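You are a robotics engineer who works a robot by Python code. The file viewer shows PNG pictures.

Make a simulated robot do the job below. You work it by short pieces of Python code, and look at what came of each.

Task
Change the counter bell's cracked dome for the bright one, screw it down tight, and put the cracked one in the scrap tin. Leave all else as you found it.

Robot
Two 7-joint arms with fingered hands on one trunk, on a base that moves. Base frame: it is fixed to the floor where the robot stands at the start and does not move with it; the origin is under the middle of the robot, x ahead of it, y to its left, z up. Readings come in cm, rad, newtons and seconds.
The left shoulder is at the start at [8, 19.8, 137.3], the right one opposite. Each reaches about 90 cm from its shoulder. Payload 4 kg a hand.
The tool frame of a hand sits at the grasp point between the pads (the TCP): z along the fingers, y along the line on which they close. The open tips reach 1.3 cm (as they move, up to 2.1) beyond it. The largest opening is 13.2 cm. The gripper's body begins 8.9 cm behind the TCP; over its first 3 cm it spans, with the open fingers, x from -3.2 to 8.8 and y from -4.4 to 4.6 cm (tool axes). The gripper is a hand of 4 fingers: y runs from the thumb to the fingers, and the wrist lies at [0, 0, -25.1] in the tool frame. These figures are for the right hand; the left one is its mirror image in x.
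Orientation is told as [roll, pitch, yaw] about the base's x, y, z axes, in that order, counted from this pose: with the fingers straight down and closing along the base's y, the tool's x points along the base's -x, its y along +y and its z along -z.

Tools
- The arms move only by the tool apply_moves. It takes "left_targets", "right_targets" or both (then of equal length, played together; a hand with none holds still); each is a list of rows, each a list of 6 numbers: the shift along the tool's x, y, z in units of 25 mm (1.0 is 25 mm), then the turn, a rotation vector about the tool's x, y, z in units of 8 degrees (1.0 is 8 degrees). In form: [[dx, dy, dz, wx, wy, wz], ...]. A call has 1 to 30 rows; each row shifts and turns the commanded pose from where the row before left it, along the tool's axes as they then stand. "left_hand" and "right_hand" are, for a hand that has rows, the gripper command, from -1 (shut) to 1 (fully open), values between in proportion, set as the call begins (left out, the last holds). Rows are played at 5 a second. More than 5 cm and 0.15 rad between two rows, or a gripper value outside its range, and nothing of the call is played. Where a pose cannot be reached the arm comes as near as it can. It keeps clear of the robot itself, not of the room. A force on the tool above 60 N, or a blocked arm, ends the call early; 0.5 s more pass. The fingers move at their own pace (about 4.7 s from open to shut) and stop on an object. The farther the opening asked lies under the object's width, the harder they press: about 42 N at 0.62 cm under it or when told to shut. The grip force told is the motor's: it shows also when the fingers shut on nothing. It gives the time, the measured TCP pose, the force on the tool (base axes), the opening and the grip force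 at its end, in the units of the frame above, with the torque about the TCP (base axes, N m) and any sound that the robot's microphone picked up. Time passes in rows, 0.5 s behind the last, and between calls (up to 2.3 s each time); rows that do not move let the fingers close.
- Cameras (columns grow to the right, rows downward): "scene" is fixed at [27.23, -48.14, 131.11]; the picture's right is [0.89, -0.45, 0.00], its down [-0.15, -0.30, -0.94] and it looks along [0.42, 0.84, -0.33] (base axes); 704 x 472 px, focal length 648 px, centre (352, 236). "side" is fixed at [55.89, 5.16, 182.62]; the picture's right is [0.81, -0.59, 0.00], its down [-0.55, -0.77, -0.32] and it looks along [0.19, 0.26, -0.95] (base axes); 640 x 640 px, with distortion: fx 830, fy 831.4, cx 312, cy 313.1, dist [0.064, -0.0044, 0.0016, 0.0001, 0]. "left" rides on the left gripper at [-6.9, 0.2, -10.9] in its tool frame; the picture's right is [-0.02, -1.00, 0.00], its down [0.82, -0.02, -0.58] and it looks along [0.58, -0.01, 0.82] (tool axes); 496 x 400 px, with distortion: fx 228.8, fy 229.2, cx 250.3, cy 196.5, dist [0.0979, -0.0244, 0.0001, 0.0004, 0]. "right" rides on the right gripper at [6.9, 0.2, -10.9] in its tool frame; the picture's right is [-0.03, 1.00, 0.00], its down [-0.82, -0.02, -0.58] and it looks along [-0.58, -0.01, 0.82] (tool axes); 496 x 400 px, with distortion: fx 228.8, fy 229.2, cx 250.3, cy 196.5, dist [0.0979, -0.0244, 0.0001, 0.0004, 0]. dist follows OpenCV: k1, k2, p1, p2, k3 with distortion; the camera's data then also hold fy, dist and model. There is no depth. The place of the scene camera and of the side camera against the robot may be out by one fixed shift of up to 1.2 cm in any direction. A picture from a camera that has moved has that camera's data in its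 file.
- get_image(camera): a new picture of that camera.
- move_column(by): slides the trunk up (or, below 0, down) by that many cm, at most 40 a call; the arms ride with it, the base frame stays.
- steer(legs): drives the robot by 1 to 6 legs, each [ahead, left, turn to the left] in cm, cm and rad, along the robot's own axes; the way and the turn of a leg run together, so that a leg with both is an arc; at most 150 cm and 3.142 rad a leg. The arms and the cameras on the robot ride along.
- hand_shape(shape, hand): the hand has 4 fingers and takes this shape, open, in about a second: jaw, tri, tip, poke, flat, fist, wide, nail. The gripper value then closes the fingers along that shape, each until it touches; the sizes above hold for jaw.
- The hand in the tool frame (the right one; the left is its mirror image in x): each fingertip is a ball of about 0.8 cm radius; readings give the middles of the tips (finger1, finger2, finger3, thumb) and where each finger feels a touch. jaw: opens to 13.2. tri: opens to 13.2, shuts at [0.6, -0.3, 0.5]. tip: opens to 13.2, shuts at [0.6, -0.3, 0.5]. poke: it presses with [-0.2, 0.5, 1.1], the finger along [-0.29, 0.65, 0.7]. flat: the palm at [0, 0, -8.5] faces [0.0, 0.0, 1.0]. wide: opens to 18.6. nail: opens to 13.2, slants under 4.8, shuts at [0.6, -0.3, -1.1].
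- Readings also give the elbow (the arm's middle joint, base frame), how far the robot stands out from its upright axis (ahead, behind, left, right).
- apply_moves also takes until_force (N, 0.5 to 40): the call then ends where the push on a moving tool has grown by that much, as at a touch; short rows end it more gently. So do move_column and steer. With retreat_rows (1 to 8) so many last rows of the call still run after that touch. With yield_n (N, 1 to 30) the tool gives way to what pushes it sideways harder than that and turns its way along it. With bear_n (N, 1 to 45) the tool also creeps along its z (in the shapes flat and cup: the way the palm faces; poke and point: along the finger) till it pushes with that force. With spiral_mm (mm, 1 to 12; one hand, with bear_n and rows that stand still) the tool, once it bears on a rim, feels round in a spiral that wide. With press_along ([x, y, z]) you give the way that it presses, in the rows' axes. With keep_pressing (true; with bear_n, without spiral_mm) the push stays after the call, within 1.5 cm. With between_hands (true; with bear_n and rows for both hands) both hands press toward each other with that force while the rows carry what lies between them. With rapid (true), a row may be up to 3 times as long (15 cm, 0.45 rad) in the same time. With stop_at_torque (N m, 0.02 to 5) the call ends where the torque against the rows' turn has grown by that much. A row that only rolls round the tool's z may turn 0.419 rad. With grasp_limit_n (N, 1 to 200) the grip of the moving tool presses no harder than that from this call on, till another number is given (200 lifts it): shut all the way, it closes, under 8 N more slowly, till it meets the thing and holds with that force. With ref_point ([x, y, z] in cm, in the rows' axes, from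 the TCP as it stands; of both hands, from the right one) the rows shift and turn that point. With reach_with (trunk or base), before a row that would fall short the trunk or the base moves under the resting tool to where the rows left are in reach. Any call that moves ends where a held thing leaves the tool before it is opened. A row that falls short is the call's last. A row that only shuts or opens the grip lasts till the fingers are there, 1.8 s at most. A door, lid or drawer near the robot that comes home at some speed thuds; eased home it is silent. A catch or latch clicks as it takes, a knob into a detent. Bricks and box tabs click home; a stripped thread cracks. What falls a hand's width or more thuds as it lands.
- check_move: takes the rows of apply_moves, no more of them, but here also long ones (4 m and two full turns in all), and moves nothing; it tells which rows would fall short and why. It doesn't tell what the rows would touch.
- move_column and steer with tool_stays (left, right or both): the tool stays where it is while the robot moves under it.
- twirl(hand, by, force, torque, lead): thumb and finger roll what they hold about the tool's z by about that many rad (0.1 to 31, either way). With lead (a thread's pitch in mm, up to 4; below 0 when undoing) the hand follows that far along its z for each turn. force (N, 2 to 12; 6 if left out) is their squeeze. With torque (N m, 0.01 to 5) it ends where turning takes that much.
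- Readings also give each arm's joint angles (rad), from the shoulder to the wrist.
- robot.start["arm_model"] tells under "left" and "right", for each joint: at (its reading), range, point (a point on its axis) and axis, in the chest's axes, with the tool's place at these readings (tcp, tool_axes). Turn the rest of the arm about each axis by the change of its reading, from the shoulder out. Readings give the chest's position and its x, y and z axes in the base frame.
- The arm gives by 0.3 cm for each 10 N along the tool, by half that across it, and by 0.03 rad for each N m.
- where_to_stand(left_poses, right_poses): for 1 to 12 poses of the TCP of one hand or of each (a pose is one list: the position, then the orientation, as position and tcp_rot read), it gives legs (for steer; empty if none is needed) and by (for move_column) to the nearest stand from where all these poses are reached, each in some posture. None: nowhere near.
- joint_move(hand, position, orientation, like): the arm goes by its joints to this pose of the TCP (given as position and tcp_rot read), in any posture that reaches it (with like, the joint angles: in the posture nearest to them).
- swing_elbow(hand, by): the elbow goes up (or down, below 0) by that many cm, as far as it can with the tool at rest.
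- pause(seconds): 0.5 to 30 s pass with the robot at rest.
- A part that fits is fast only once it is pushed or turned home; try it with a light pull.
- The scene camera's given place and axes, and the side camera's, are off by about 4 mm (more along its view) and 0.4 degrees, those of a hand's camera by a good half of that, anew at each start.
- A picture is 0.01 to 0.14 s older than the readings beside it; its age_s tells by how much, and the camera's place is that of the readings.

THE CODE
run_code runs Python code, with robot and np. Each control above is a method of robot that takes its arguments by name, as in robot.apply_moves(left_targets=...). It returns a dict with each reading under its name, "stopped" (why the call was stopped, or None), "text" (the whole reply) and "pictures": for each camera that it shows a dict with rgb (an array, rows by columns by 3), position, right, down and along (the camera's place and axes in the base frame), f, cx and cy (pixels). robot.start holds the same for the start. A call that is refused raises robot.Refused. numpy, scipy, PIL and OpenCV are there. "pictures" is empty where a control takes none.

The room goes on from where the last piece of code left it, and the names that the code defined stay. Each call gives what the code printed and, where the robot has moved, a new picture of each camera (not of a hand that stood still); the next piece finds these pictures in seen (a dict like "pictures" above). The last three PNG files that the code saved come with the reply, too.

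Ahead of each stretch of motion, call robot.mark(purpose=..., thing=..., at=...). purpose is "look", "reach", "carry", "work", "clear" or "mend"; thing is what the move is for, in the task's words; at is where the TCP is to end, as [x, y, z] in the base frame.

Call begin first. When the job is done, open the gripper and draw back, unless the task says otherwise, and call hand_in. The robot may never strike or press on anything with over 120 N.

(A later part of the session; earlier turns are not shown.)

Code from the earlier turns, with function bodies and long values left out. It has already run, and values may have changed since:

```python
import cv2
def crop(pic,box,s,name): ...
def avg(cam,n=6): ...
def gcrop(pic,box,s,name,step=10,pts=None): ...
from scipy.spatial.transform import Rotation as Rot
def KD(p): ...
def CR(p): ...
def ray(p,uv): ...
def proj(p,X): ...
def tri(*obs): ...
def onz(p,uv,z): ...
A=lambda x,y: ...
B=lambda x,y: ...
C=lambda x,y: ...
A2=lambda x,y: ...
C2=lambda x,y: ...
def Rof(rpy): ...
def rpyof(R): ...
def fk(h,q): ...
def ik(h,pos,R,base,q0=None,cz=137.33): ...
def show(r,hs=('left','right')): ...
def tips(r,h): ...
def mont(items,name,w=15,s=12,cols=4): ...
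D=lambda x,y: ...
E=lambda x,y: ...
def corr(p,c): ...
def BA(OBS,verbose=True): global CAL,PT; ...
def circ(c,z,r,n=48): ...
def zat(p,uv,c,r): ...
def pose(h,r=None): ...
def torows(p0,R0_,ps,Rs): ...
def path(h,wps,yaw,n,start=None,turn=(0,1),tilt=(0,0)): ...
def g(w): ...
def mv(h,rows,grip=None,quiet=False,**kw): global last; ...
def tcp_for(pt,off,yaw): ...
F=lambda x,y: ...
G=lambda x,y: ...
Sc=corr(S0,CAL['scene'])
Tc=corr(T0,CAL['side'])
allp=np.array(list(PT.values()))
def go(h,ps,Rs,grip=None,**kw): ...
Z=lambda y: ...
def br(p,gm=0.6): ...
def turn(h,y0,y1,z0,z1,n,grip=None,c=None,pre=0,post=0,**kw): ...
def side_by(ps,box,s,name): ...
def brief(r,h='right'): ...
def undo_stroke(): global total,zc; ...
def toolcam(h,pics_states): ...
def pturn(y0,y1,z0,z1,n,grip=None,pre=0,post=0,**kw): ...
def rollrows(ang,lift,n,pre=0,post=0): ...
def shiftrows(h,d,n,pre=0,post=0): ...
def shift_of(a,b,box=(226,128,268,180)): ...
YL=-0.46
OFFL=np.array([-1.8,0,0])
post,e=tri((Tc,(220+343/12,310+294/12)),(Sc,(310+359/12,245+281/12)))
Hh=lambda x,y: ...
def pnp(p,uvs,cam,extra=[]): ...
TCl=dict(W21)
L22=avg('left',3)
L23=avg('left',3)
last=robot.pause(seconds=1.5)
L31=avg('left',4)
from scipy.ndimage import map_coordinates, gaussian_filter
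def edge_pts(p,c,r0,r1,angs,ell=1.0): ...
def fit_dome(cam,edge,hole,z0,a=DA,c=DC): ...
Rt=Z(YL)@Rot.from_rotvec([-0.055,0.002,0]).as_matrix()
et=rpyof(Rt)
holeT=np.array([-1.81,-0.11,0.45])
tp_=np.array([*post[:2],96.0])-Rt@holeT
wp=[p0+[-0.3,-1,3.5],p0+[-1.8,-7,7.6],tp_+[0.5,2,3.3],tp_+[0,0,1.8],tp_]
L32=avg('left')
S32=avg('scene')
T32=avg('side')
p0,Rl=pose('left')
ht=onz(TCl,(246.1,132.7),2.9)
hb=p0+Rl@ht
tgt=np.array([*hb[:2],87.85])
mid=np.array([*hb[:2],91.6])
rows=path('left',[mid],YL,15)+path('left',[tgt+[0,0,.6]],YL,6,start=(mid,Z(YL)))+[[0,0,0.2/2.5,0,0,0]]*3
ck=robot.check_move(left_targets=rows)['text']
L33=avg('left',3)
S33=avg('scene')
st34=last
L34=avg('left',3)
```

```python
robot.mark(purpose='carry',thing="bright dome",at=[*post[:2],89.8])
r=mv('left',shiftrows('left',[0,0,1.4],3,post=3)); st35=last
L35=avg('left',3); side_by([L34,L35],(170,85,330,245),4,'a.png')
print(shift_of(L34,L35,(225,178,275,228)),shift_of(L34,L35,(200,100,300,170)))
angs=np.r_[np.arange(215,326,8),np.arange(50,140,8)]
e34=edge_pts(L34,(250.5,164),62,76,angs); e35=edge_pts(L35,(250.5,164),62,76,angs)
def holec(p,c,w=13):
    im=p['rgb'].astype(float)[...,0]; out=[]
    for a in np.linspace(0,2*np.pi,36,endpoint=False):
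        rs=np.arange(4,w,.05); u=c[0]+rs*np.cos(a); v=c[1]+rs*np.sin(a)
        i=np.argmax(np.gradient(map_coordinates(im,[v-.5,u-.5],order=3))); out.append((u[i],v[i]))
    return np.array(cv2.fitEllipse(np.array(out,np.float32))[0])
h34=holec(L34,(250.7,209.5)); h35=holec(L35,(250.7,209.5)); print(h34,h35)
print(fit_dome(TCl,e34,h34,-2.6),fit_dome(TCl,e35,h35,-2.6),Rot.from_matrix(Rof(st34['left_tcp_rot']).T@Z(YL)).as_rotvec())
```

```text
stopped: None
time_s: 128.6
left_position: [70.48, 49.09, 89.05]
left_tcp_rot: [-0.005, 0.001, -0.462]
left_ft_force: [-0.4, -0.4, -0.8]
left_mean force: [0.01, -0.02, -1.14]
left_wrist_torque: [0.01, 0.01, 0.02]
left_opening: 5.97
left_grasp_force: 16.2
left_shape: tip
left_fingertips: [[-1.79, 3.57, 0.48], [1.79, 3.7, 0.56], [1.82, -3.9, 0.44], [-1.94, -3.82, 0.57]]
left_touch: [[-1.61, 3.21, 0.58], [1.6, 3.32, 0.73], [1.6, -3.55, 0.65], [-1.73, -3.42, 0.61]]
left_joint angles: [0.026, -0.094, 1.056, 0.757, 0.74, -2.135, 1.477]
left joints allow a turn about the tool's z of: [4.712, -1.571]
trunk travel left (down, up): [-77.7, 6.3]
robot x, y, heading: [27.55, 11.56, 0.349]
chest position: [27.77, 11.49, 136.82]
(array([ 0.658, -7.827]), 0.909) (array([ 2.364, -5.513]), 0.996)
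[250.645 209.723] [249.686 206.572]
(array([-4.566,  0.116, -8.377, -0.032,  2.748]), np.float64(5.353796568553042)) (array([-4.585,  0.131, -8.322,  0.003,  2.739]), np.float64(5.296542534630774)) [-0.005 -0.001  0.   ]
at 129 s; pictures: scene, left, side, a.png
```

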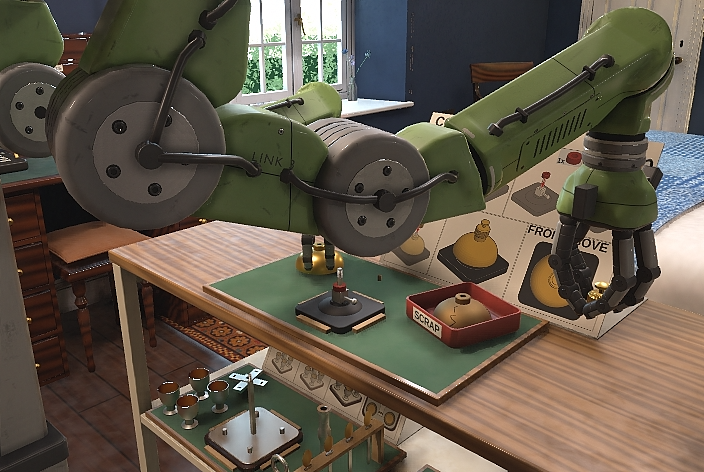

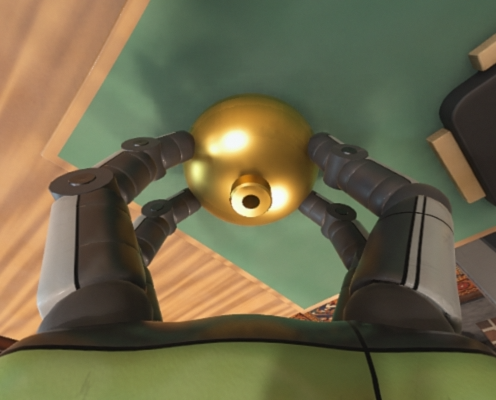

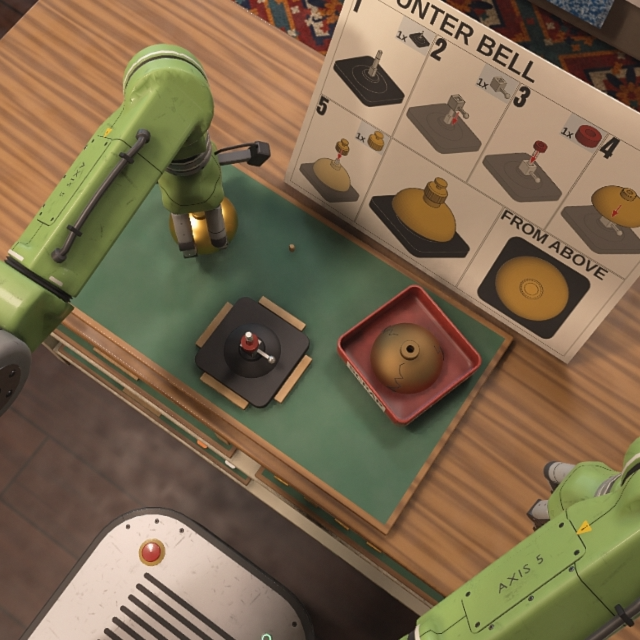

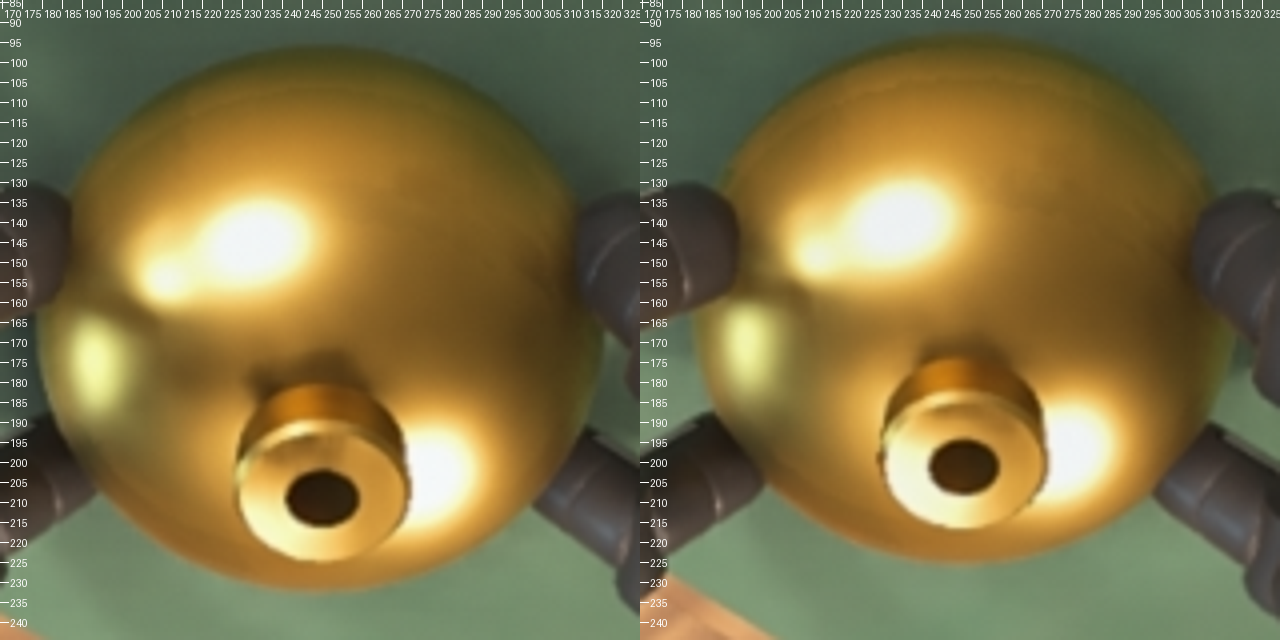

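```python
L35b=avg('left',2); print(shift_of(L35,L35b,(228,172,274,218)))
last=robot.pause(seconds=1.0); brief(last,'left')
L36=avg('left',3); S36=avg('scene'); print(shift_of(L35,L36,(228,172,274,218)))
side_by([L35,L36],(170,85,330,245),4,'a.png'); side_by([S33,S36],(285,225,355,290),10,'b.png')
```

```text
(array([-0.01 , -0.005]), 1.0)
None position=[70.47, 49.08, 89.06] tcp_rot=[-0.005, 0.001, -0.462] ft_force=[1.1, 0.0, -1.1] mean force=[-0.05, -0.05, -1.34] wrist_torque=[0.03, 0.04, -0.01] opening=5.95 grasp_force=15.7 fingertips=[[-1.79, 3.57, 0.48], [1.79, 3.7, 0.56], [1.78, -3.76, 0.51], [-1.94, -3.82, 0.57]] [('left_touch', [[-1.6, 3.2, 0.51], [1.56, 3.29, 0.71], [1.63, -3.46, 0.55], [-1.68, -3.38, 0.56]]), ('right_touch', [[1.69, 1.13, 0.56], None, None, [1.69, -1.34, 0.49]])]
(array([-0.206, -0.36 ]), 0.995)
at 130 s; pictures: scene, side, a.png, b.png
```

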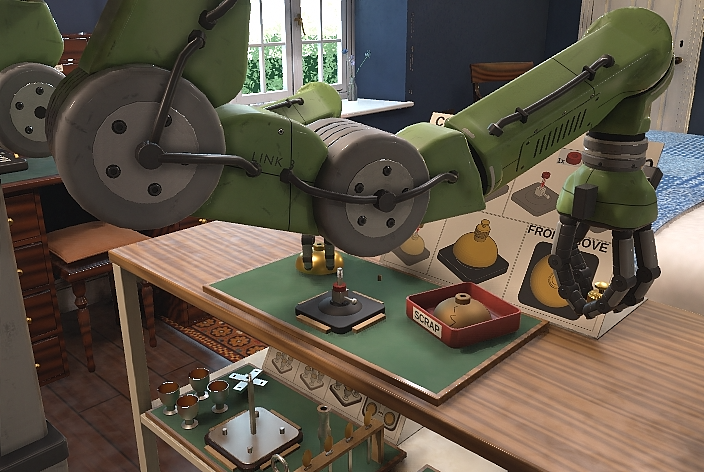

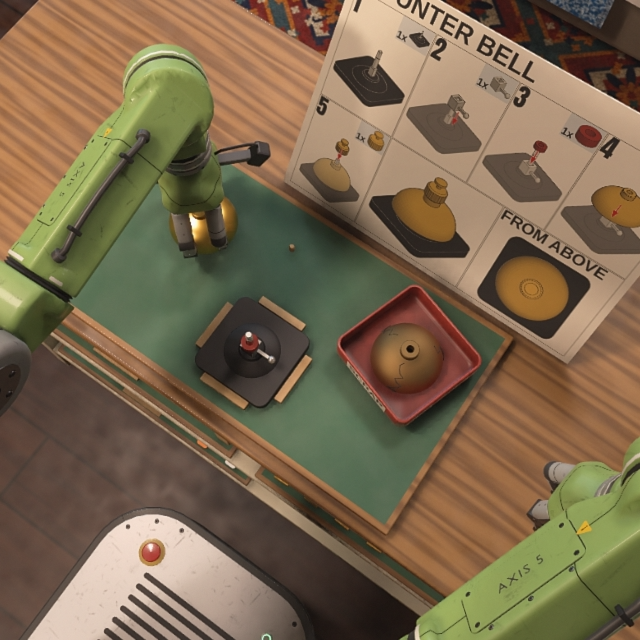

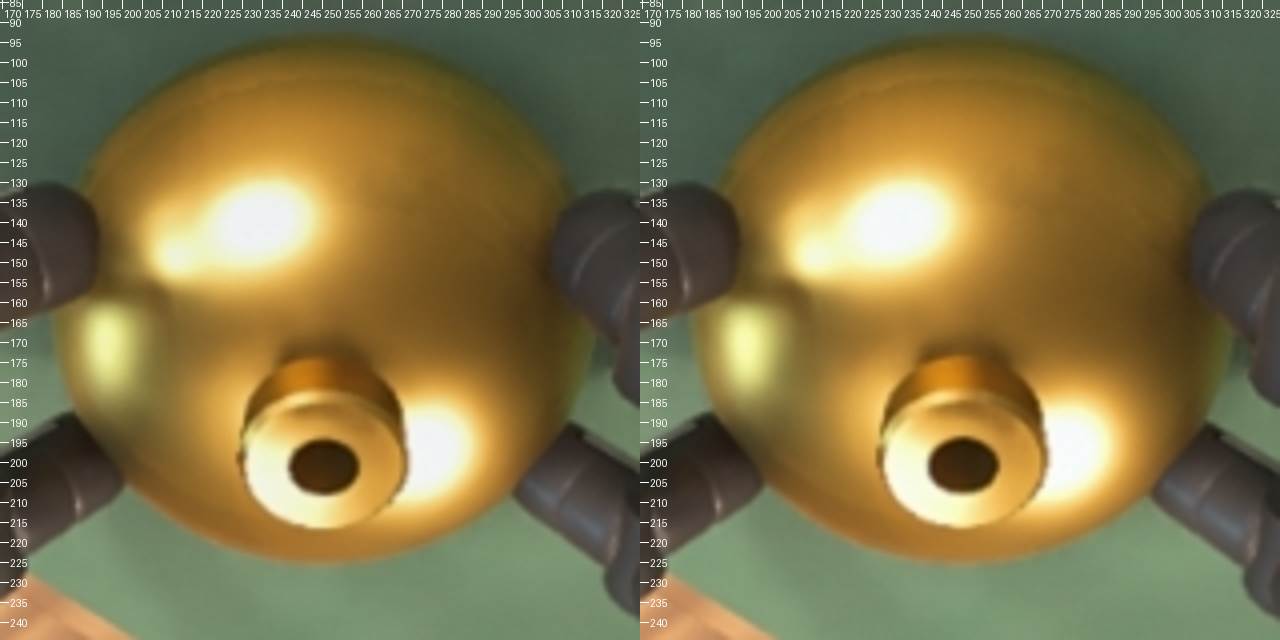

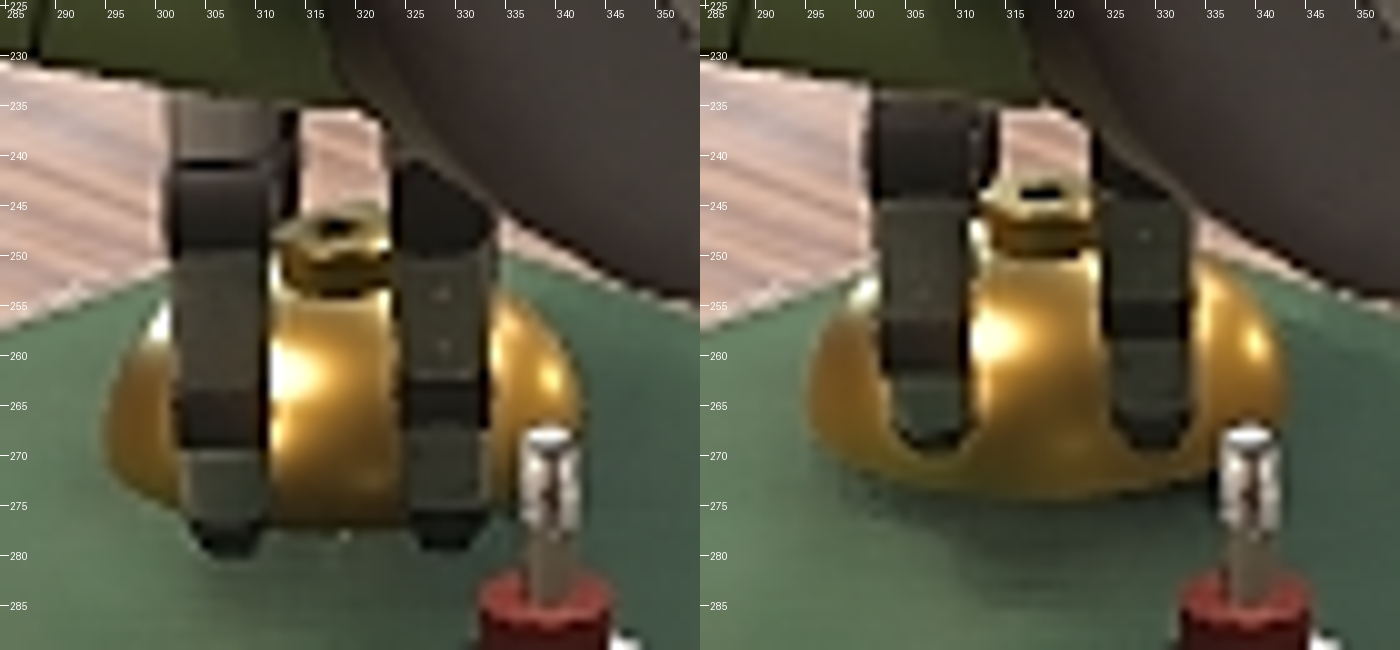

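```python
robot.mark(purpose='mend',thing="bright dome",at=[70.47,49.08,88.4])
r=mv('left',shiftrows('left',[0,0,-1.3],7),until_force=1.8,quiet=True); brief(r,'left')
L37=avg('left',2); print(shift_of(L36,L37,(228,172,274,218)))
p0=pose('left')[0]; c=np.array([70.47,49.03]); tb=tcp_for([*c,91.9],OFFL,YL)
robot.mark(purpose='mend',thing="bright dome",at=list(tb))
r=mv('left',shiftrows('left',[0,0,2.0],3,pre=4),g(7.7),quiet=True); brief(r,'left')
r=mv('left',path('left',[tb],YL,9),g(2.85)); st38=last
L38=avg('left',3); S38=avg('scene'); gcrop(L38,(180,30,320,200),6,'a.png',10)
```

```text
stopped in row 6 (left hand): the force on the tool changed by as much as was asked; the commanded pose now lies on the row's line, as far along as the tool got position=[70.31, 48.95, 88.44] tcp_rot=[-0.003, 0.001, -0.462] ft_force=[-0.3, 0.2, 1.0] mean force=None wrist_torque=[0.05, -0.02, 0.02] opening=5.92 grasp_force=16.0 fingertips=[[-1.79, 3.57, 0.48], [1.79, 3.7, 0.56], [1.78, -3.76, 0.51], [-1.94, -3.82, 0.57]] [('left_touch', [[-1.66, 3.23, 0.65], [1.57, 3.32, 0.7], [1.58, -3.37, 0.58], [-1.69, -3.41, 0.67]]), ('right_touch', [[1.71, 1.25, 0.48], None, None, [1.69, -1.33, 0.52]])]
(array([-0.185, -0.08 ]), 0.995)
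None position=[70.51, 48.89, 90.42] tcp_rot=[-0.005, 0.001, -0.462] ft_force=[0.0, 0.0, -0.1] mean force=None wrist_torque=[0.02, -0.02, 0.0] opening=7.62 grasp_force=0.0 fingertips=[[-1.73, 4.62, 0.47], [1.83, 4.69, 0.61], [1.73, -4.64, 0.52], [-1.8, -4.52, 0.45]] [('right_touch', [[1.7, 1.2, 0.49], None, None, [1.78, -1.41, 0.51]])]
stopped: None
time_s: 136.3
left_position: [68.63, 50.0, 91.82]
left_tcp_rot: [0.005, -0.001, -0.46]
left_ft_force: [0.3, -0.7, 0.2]
left_wrist_torque: [-0.03, -0.01, 0.01]
left_opening: 2.78
left_grasp_force: 0.0
left_shape: tip
left_fingertips: [[-1.78, 2.2, 0.43], [1.87, 2.24, 0.51], [1.74, -2.25, 0.51], [-1.79, -2.19, 0.53]]
left_joint angles: [0.056, -0.187, 1.18, 0.792, 0.792, -2.229, 1.504]
left joints allow a turn about the tool's z of: [4.887, -1.571]
trunk travel left (down, up): [-77.7, 6.3]
robot x, y, heading: [27.55, 11.56, 0.349]
chest position: [27.74, 11.48, 136.82]
at 136 s; pictures: scene, left, side, a.png
```

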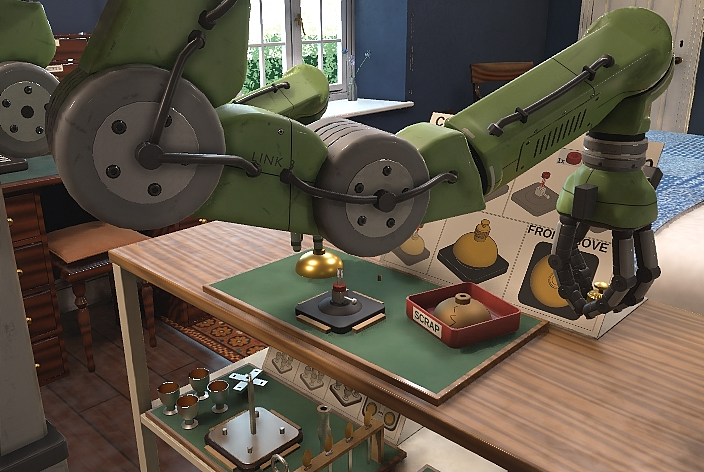

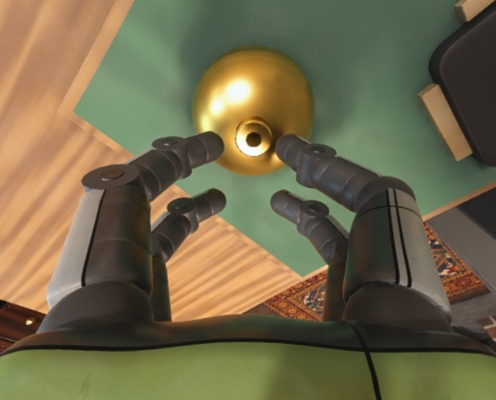

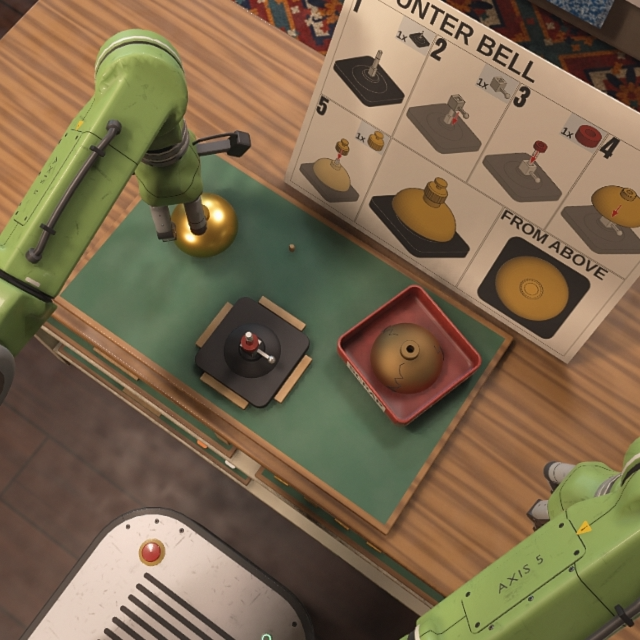

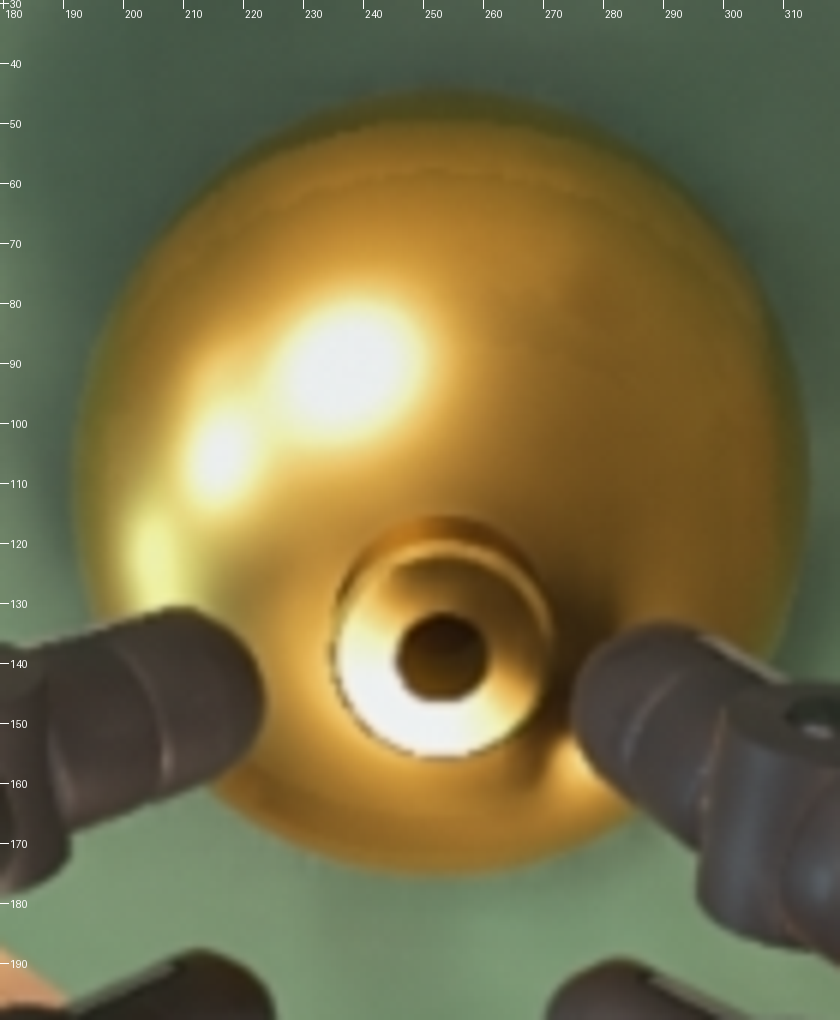

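```python
ht=onz(TCl,(253.8,139.7),1.35); print(ht); dx,dy=ht[0]+1.8,ht[1]+0.02
robot.mark(purpose='mend',thing="bright dome",at=[68.7,49.8,90.6])
rows=[[dx/2/2.5,dy/2/2.5,0.4/2.5,0,0,0]]*2+[[0,0,0.13/2.5,0,0,0]]*9
r=mv('left',[[float(x) for x in w] for w in rows],until_force=2.0); st39=last
L39=avg('left',3); side_by([br(L22,.7),L39],(195,40,305,200),6,'a.png')
```

```text
[-1.931 -0.199  1.35 ]
stopped: stopped in row 9 (left hand): the force on the tool changed by as much as was asked; the commanded pose now lies on the row's line, as far along as the tool got
time_s: 138.7
left_position: [68.75, 49.58, 90.47]
left_tcp_rot: [0.005, -0.001, -0.458]
left_ft_force: [0.9, 0.3, 1.3]
left_wrist_torque: [0.0, -0.02, 0.02]
left_opening: 2.79
left_grasp_force: 0.0
left_shape: tip
left_fingertips: [[-1.78, 2.2, 0.43], [1.87, 2.24, 0.51], [1.74, -2.25, 0.51], [-1.79, -2.19, 0.53]]
left_touch: [[-2.19, 2.27, 1.53], -, -, -]
left_joint angles: [0.051, -0.183, 1.147, 0.794, 0.764, -2.183, 1.482]
left joints allow a turn about the tool's z of: [4.712, -1.571]
trunk travel left (down, up): [-77.7, 6.3]
robot x, y, heading: [27.55, 11.56, 0.349]
chest position: [27.75, 11.48, 136.82]
stopped in row 9 (left hand): the force on the tool changed by as much as was asked; the commanded pose now lies on the row's line, as far along as the tool got
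at 139 s; pictures: scene, left, side, a.png
```

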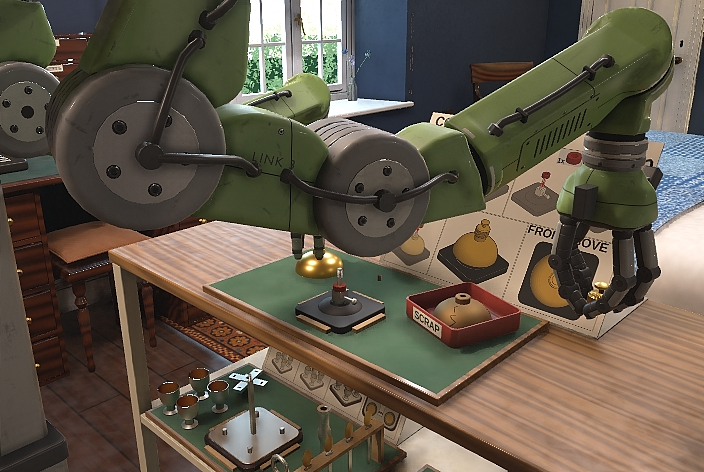

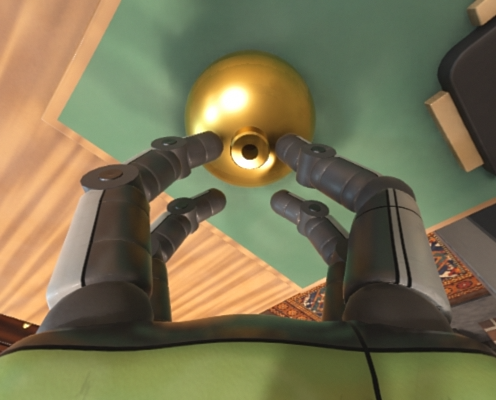

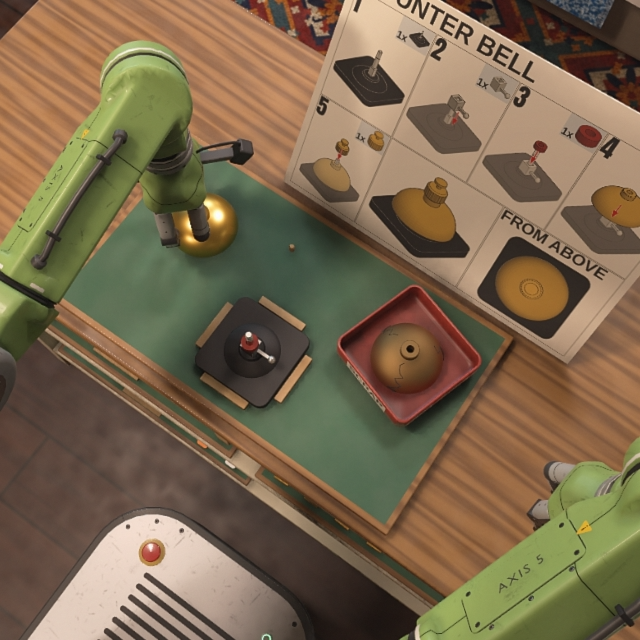

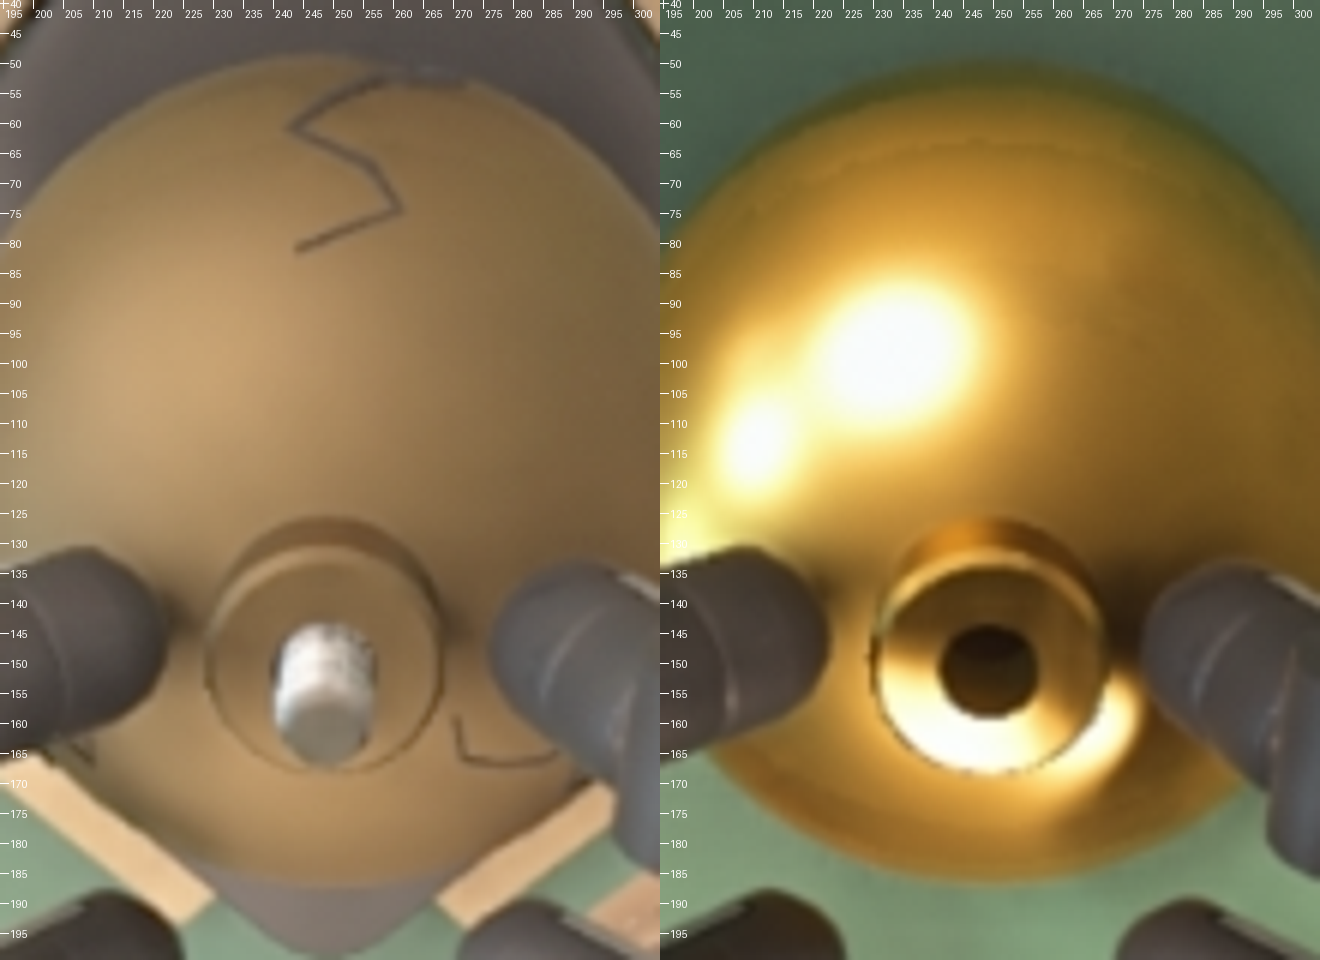

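```python
r=mv('left',[[0.06/2.5,0,-0.12/2.5,0,0,0]]+[[0.]*6]*8,-1,grasp_limit_n=13); st40=last
L40=avg('left',3); side_by([br(L23,.7),L40],(205,110,295,180),8,'a.png')
```

```text
stopped: None
time_s: 141.0
left_position: [68.79, 49.63, 90.54]
left_tcp_rot: [0.007, -0.001, -0.46]
left_ft_force: [1.3, 1.2, 1.7]
left_mean force: [0.32, 0.81, 2.09]
left_wrist_torque: [0.06, -0.06, 0.03]
left_opening: 1.41
left_grasp_force: 12.9
left_shape: tip
left_fingertips: [[-1.81, 1.32, 0.39], [1.85, 0.5, 0.43], [1.75, -0.39, 0.39], [-1.79, -1.7, 0.35]]
left_touch: [[-1.81, 0.96, 0.72], -, -, [-1.99, -1.19, 0.42]]
left_joint angles: [0.049, -0.187, 1.15, 0.796, 0.764, -2.187, 1.484]
left joints allow a turn about the tool's z of: [4.712, -1.571]
trunk travel left (down, up): [-77.7, 6.3]
robot x, y, heading: [27.55, 11.56, 0.349]
chest position: [27.73, 11.48, 136.82]
at 141 s; pictures: scene, left, side, a.png
```

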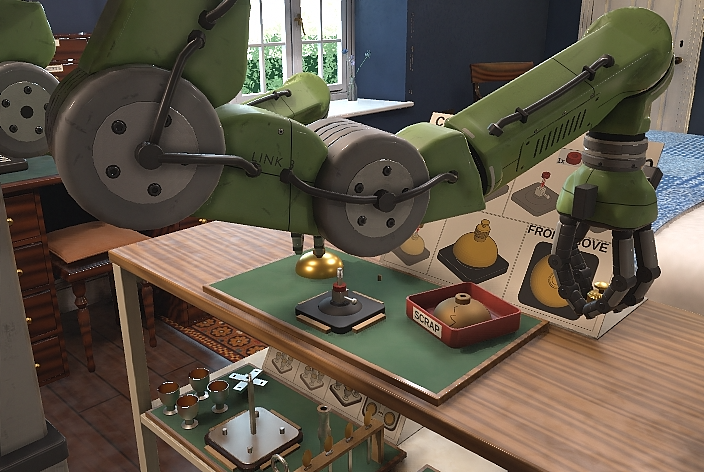

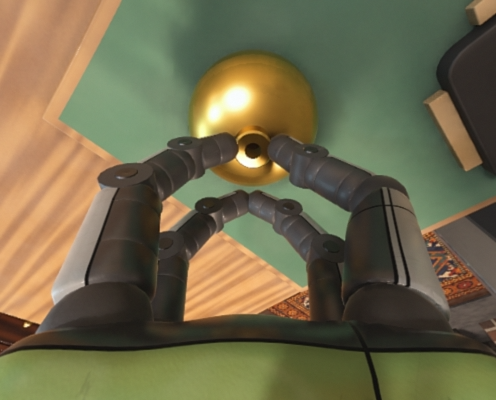

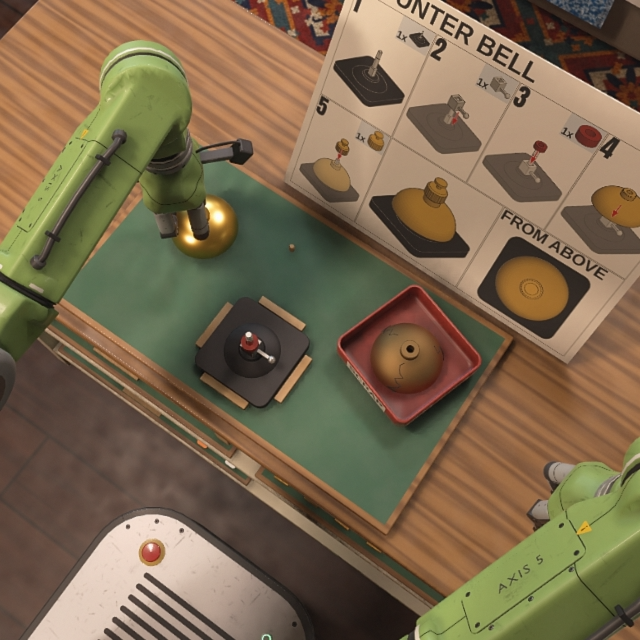

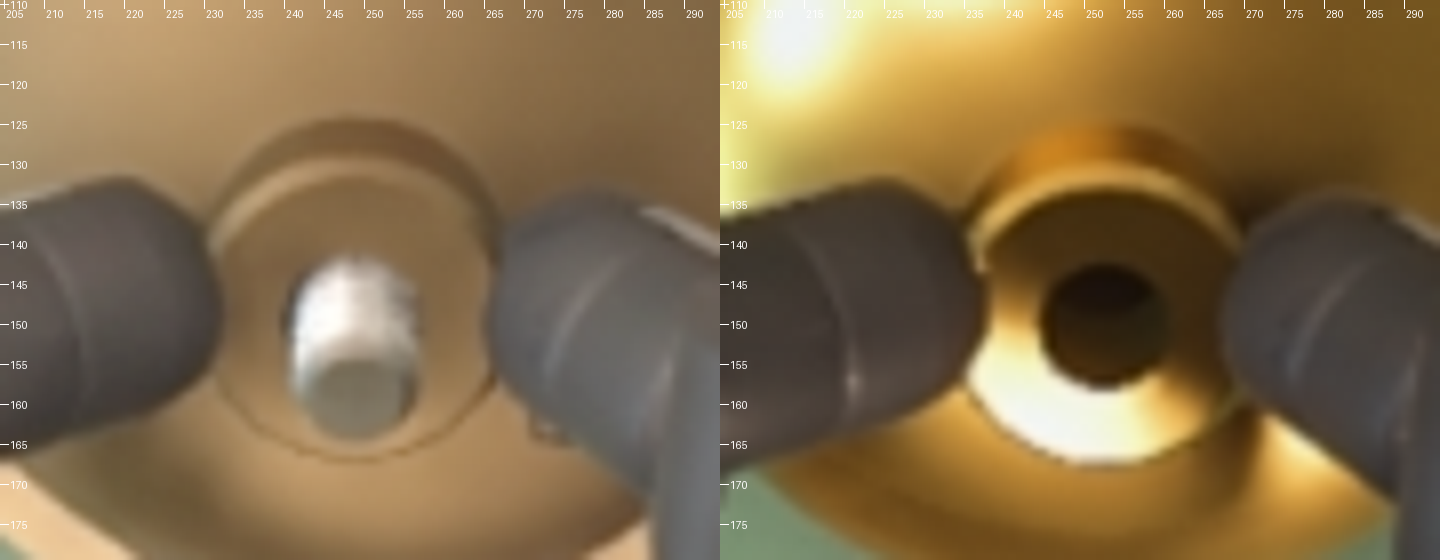

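```python
p0=pose('left')[0]
robot.mark(purpose='carry',thing="bright dome",at=[*tp_[:2],92.8])
rows=path('left',[p0+[0,0,0.6],p0+[-0.25,-1,1.1],p0+[-1.0,-4.2,1.4]],None,10)
r=mv('left',rows,-1,grasp_limit_n=11.5); st41=last
L41=avg('left',3); side_by([L40,L41],(205,110,295,180),8,'a.png')
print(shift_of(L40,L41,(241,122,266,168)),shift_of(L40,L41,(195,60,315,125)))
angs=np.r_[np.arange(170,371,8),np.arange(70,121,10)]
for L_ in (L39,L40,L41):
    hc=holec(L_,holec(L_,(252,150),11),11); print(hc,fit_dome(TCl,edge_pts(L_,(252,117),58,73,angs,1.05),hc,.3))
```

```text
stopped: None
time_s: 143.5
left_position: [67.84, 45.51, 91.83]
left_tcp_rot: [0.005, 0.001, -0.46]
left_ft_force: [-0.3, -0.3, -1.6]
left_wrist_torque: [-0.02, 0.03, 0.0]
left_opening: 1.28
left_grasp_force: 10.9
left_shape: tip
left_fingertips: [[-1.82, 1.38, 0.47], [1.85, 0.5, 0.43], [1.75, -0.39, 0.39], [-1.77, -1.68, 0.58]]
left_touch: [[-1.78, 0.86, 0.51], -, -, [-1.9, -1.21, 0.43]]
left_joint angles: [-0.033, -0.319, 1.271, 0.841, 0.799, -2.241, 1.6]
left joints allow a turn about the tool's z of: [5.061, -1.571]
trunk travel left (down, up): [-77.7, 6.3]
robot x, y, heading: [27.55, 11.56, 0.349]
chest position: [27.74, 11.47, 136.82]
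(array([-0.358, -0.694]), 0.94) (array([ 0.301, -0.317]), 0.995)
[249.885 152.022] (array([-1.744,  0.023,  0.091,  0.009,  0.021]), np.float64(0.31586352285583813))
[253.054 150.923] (array([-1.761, -0.146,  0.203,  0.013,  0.022]), np.float64(0.2774746040467479))
[252.502 150.526] (array([-1.766, -0.117,  0.241,  0.031,  0.022]), np.float64(0.4966713789226993))
at 143 s; pictures: scene, left, side, a.png
```

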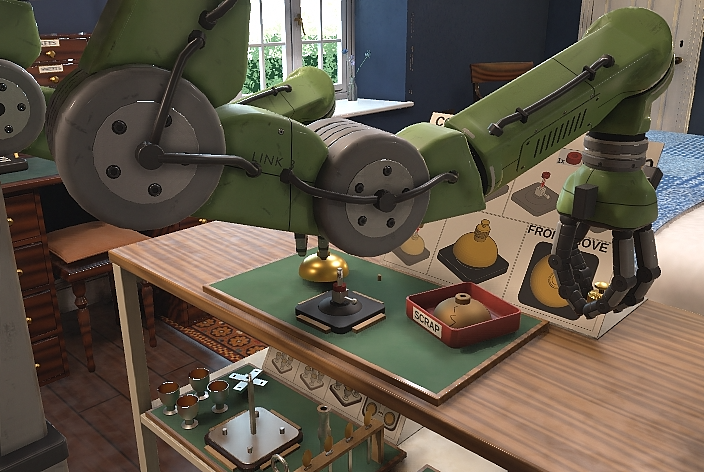

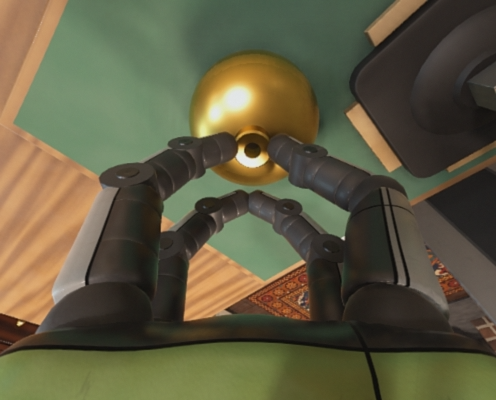

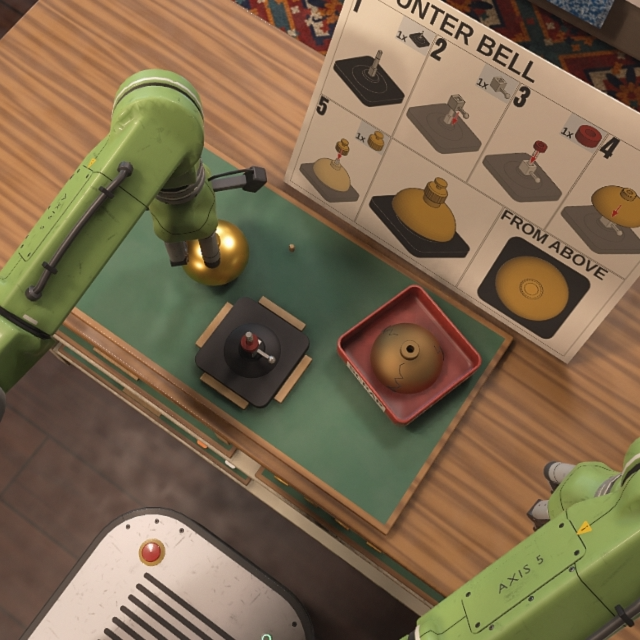

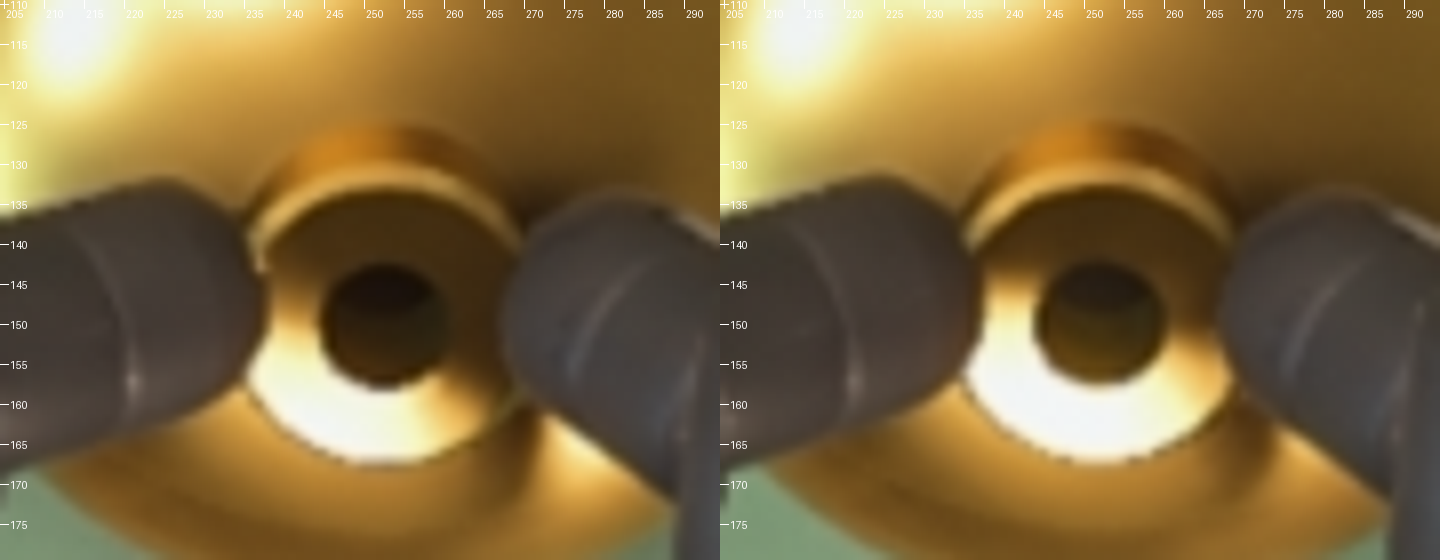

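```python
Rt=Z(YL)@Rot.from_rotvec([-0.025,0.0,0]).as_matrix(); et=rpyof(Rt); holeT=np.array([-1.76,-0.117,0.26])
p0=pose('left')[0]
r=mv('left',path('left',[p0+[-0.3,-1.2,3.2]],et[2],8,tilt=et[:2]),quiet=True); brief(r,'left')
L42=avg('left',3); hc42=holec(L42,holec(L42,(252,150),11),11); print(hc42)
assert r['stopped'] is None and np.linalg.norm(hc42-hc)<0.35
p0=pose('left')[0]; tp_=np.array([*post[:2],96.0])-Rt@holeT
wp=[p0+[-0.5,-1.8,3.6],p0+[-1.6,-5.8,4.6],tp_+[0.35,1.3,2.6],tp_+[0,0,1.3],tp_]
rows=path('left',wp,None,27); ck=robot.check_move(left_targets=rows)['text']; print(ck); assert ck.startswith('every row')
r=mv('left',rows); st43=last
L43=avg('left'); S43=avg('scene'); T43=avg('side')
gcrop(L43,(150,0,350,230),5,'a.png',10)
gcrop(S43,(300,240,385,330),10,'b.png',10,proj(Sc,circ(post[:2],91.88,4.22))-.5); gcrop(T43,(200,290,300,390),9,'c.png',10,proj(Tc,circ(post[:2],91.88,4.22))-.5)
hc43=holec(L43,holec(L43,(252,150),11),11); print(hc43)
```

```text
None position=[67.53, 44.32, 94.94] tcp_rot=[0.02, 0.003, -0.462] ft_force=[0.8, -0.2, -1.0] mean force=None wrist_torque=[-0.02, 0.05, 0.0] opening=1.28 grasp_force=11.5 fingertips=[[-1.82, 1.38, 0.47], [1.85, 0.5, 0.43], [1.75, -0.39, 0.39], [-1.77, -1.68, 0.58]] [('left_touch', [[-1.77, 0.91, 0.51], None, None, [-1.92, -1.21, 0.5]]), ('right_touch', [[1.65, 1.22, 0.54], None, None, [1.69, -1.49, 0.44]])]
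[252.3   150.897]
Traceback (most recent call last):
  File "code65", line 5, in <module>
    assert r['stopped'] is None and np.linalg.norm(hc42-hc)<0.35
           ^^^^^^^^^^^^^^^^^^^^^^^^^^^^^^^^^^^^^^^^^^^^^^^^^^^^^
AssertionError
at 146 s; pictures: scene, left, side
```

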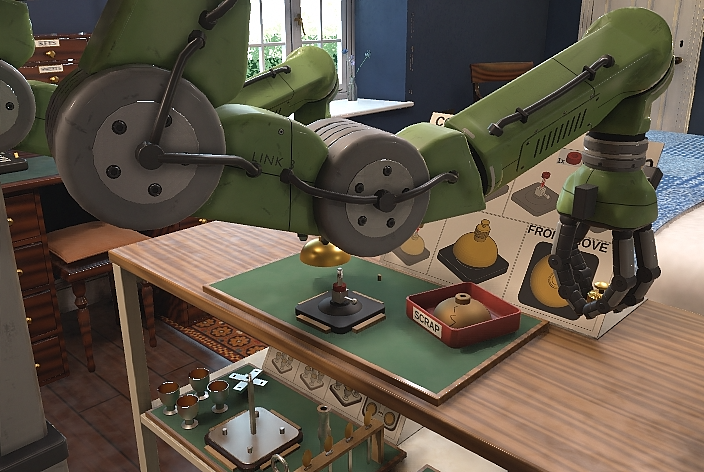

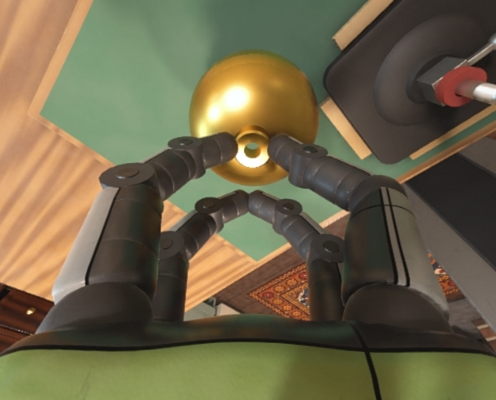

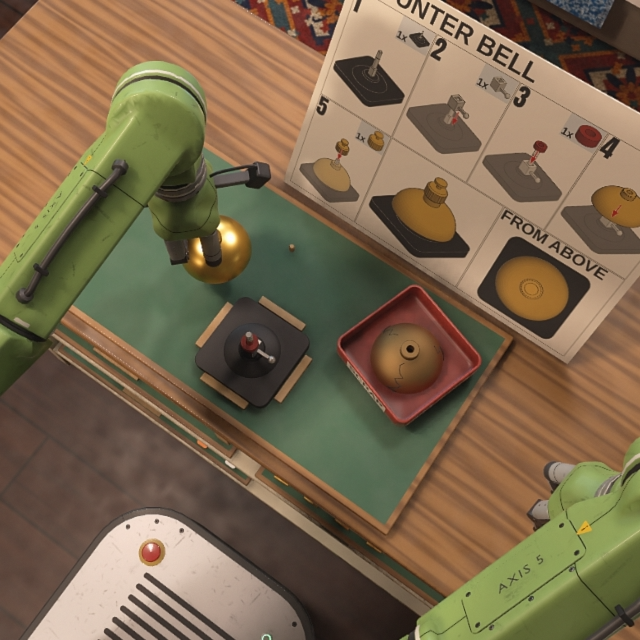

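```python
side_by([L41,L42],(205,110,295,180),8,'a.png')
print(fit_dome(TCl,edge_pts(L42,(252,117),58,73,angs,1.05),hc42,.3))
```

```text
(array([-1.753, -0.106,  0.222,  0.033,  0.017]), np.float64(0.19351764795584628))
at 146 s; pictures: a.png
```

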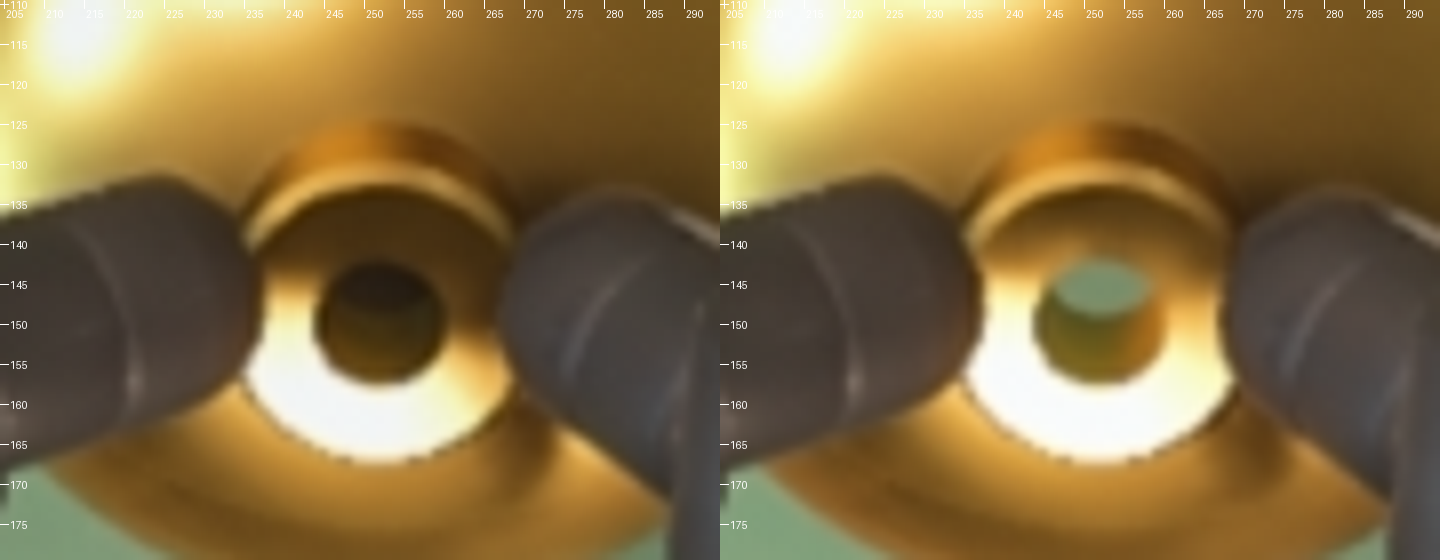

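```python
p0=pose('left')[0]; tp_=np.array([*post[:2],95.7])-Rt@holeT
wp=[p0+[-0.5,-1.8,3.4],p0+[-1.8,-6.8,4.6],tp_+[0.35,1.3,2.8],tp_+[0,0,1.3],tp_]
rows=path('left',wp,None,25); ck=robot.check_move(left_targets=rows)['text']; print(ck); assert ck.startswith('every row')
r=mv('left',rows); st43=last
L43=avg('left'); S43=avg('scene'); T43=avg('side')
gcrop(L43,(150,0,350,230),5,'a.png',10)
gcrop(S43,(300,240,385,330),10,'b.png',10,proj(Sc,circ(post[:2],91.58,4.22))-.5); gcrop(T43,(200,290,300,390),9,'c.png',10,proj(Tc,circ(post[:2],91.58,4.22))-.5)
```

```text
every row is in reach
left fingertips at the last pose, as now bent (base frame): [[66.7, 32.8, 95.7], [63.1, 33.6, 95.7], [62.6, 32.7, 95.7], [65.3, 30.1, 95.6]]
stopped: None
time_s: 151.1
left_position: [64.43, 32.54, 96.19]
left_tcp_rot: [0.024, -0.004, -0.455]
left_ft_force: [-0.5, -0.2, -1.3]
left_wrist_torque: [0.0, -0.01, 0.04]
left_opening: 1.28
left_grasp_force: 11.8
left_shape: tip
left_fingertips: [[-1.82, 1.38, 0.47], [1.85, 0.5, 0.43], [1.75, -0.39, 0.39], [-1.77, -1.68, 0.58]]
left_touch: [[-1.85, 0.89, 0.5], -, -, [-1.96, -1.22, 0.5]]
left_joint angles: [-0.367, -0.618, 1.496, 1.026, 0.906, -2.424, 2.059]
left joints allow a turn about the tool's z of: [5.411, -1.047]
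trunk travel left (down, up): [-77.7, 6.3]
robot x, y, heading: [27.55, 11.56, 0.349]
chest position: [27.8, 11.47, 136.37]
at 151 s; pictures: scene, left, side, a.png, b.png, c.png
```

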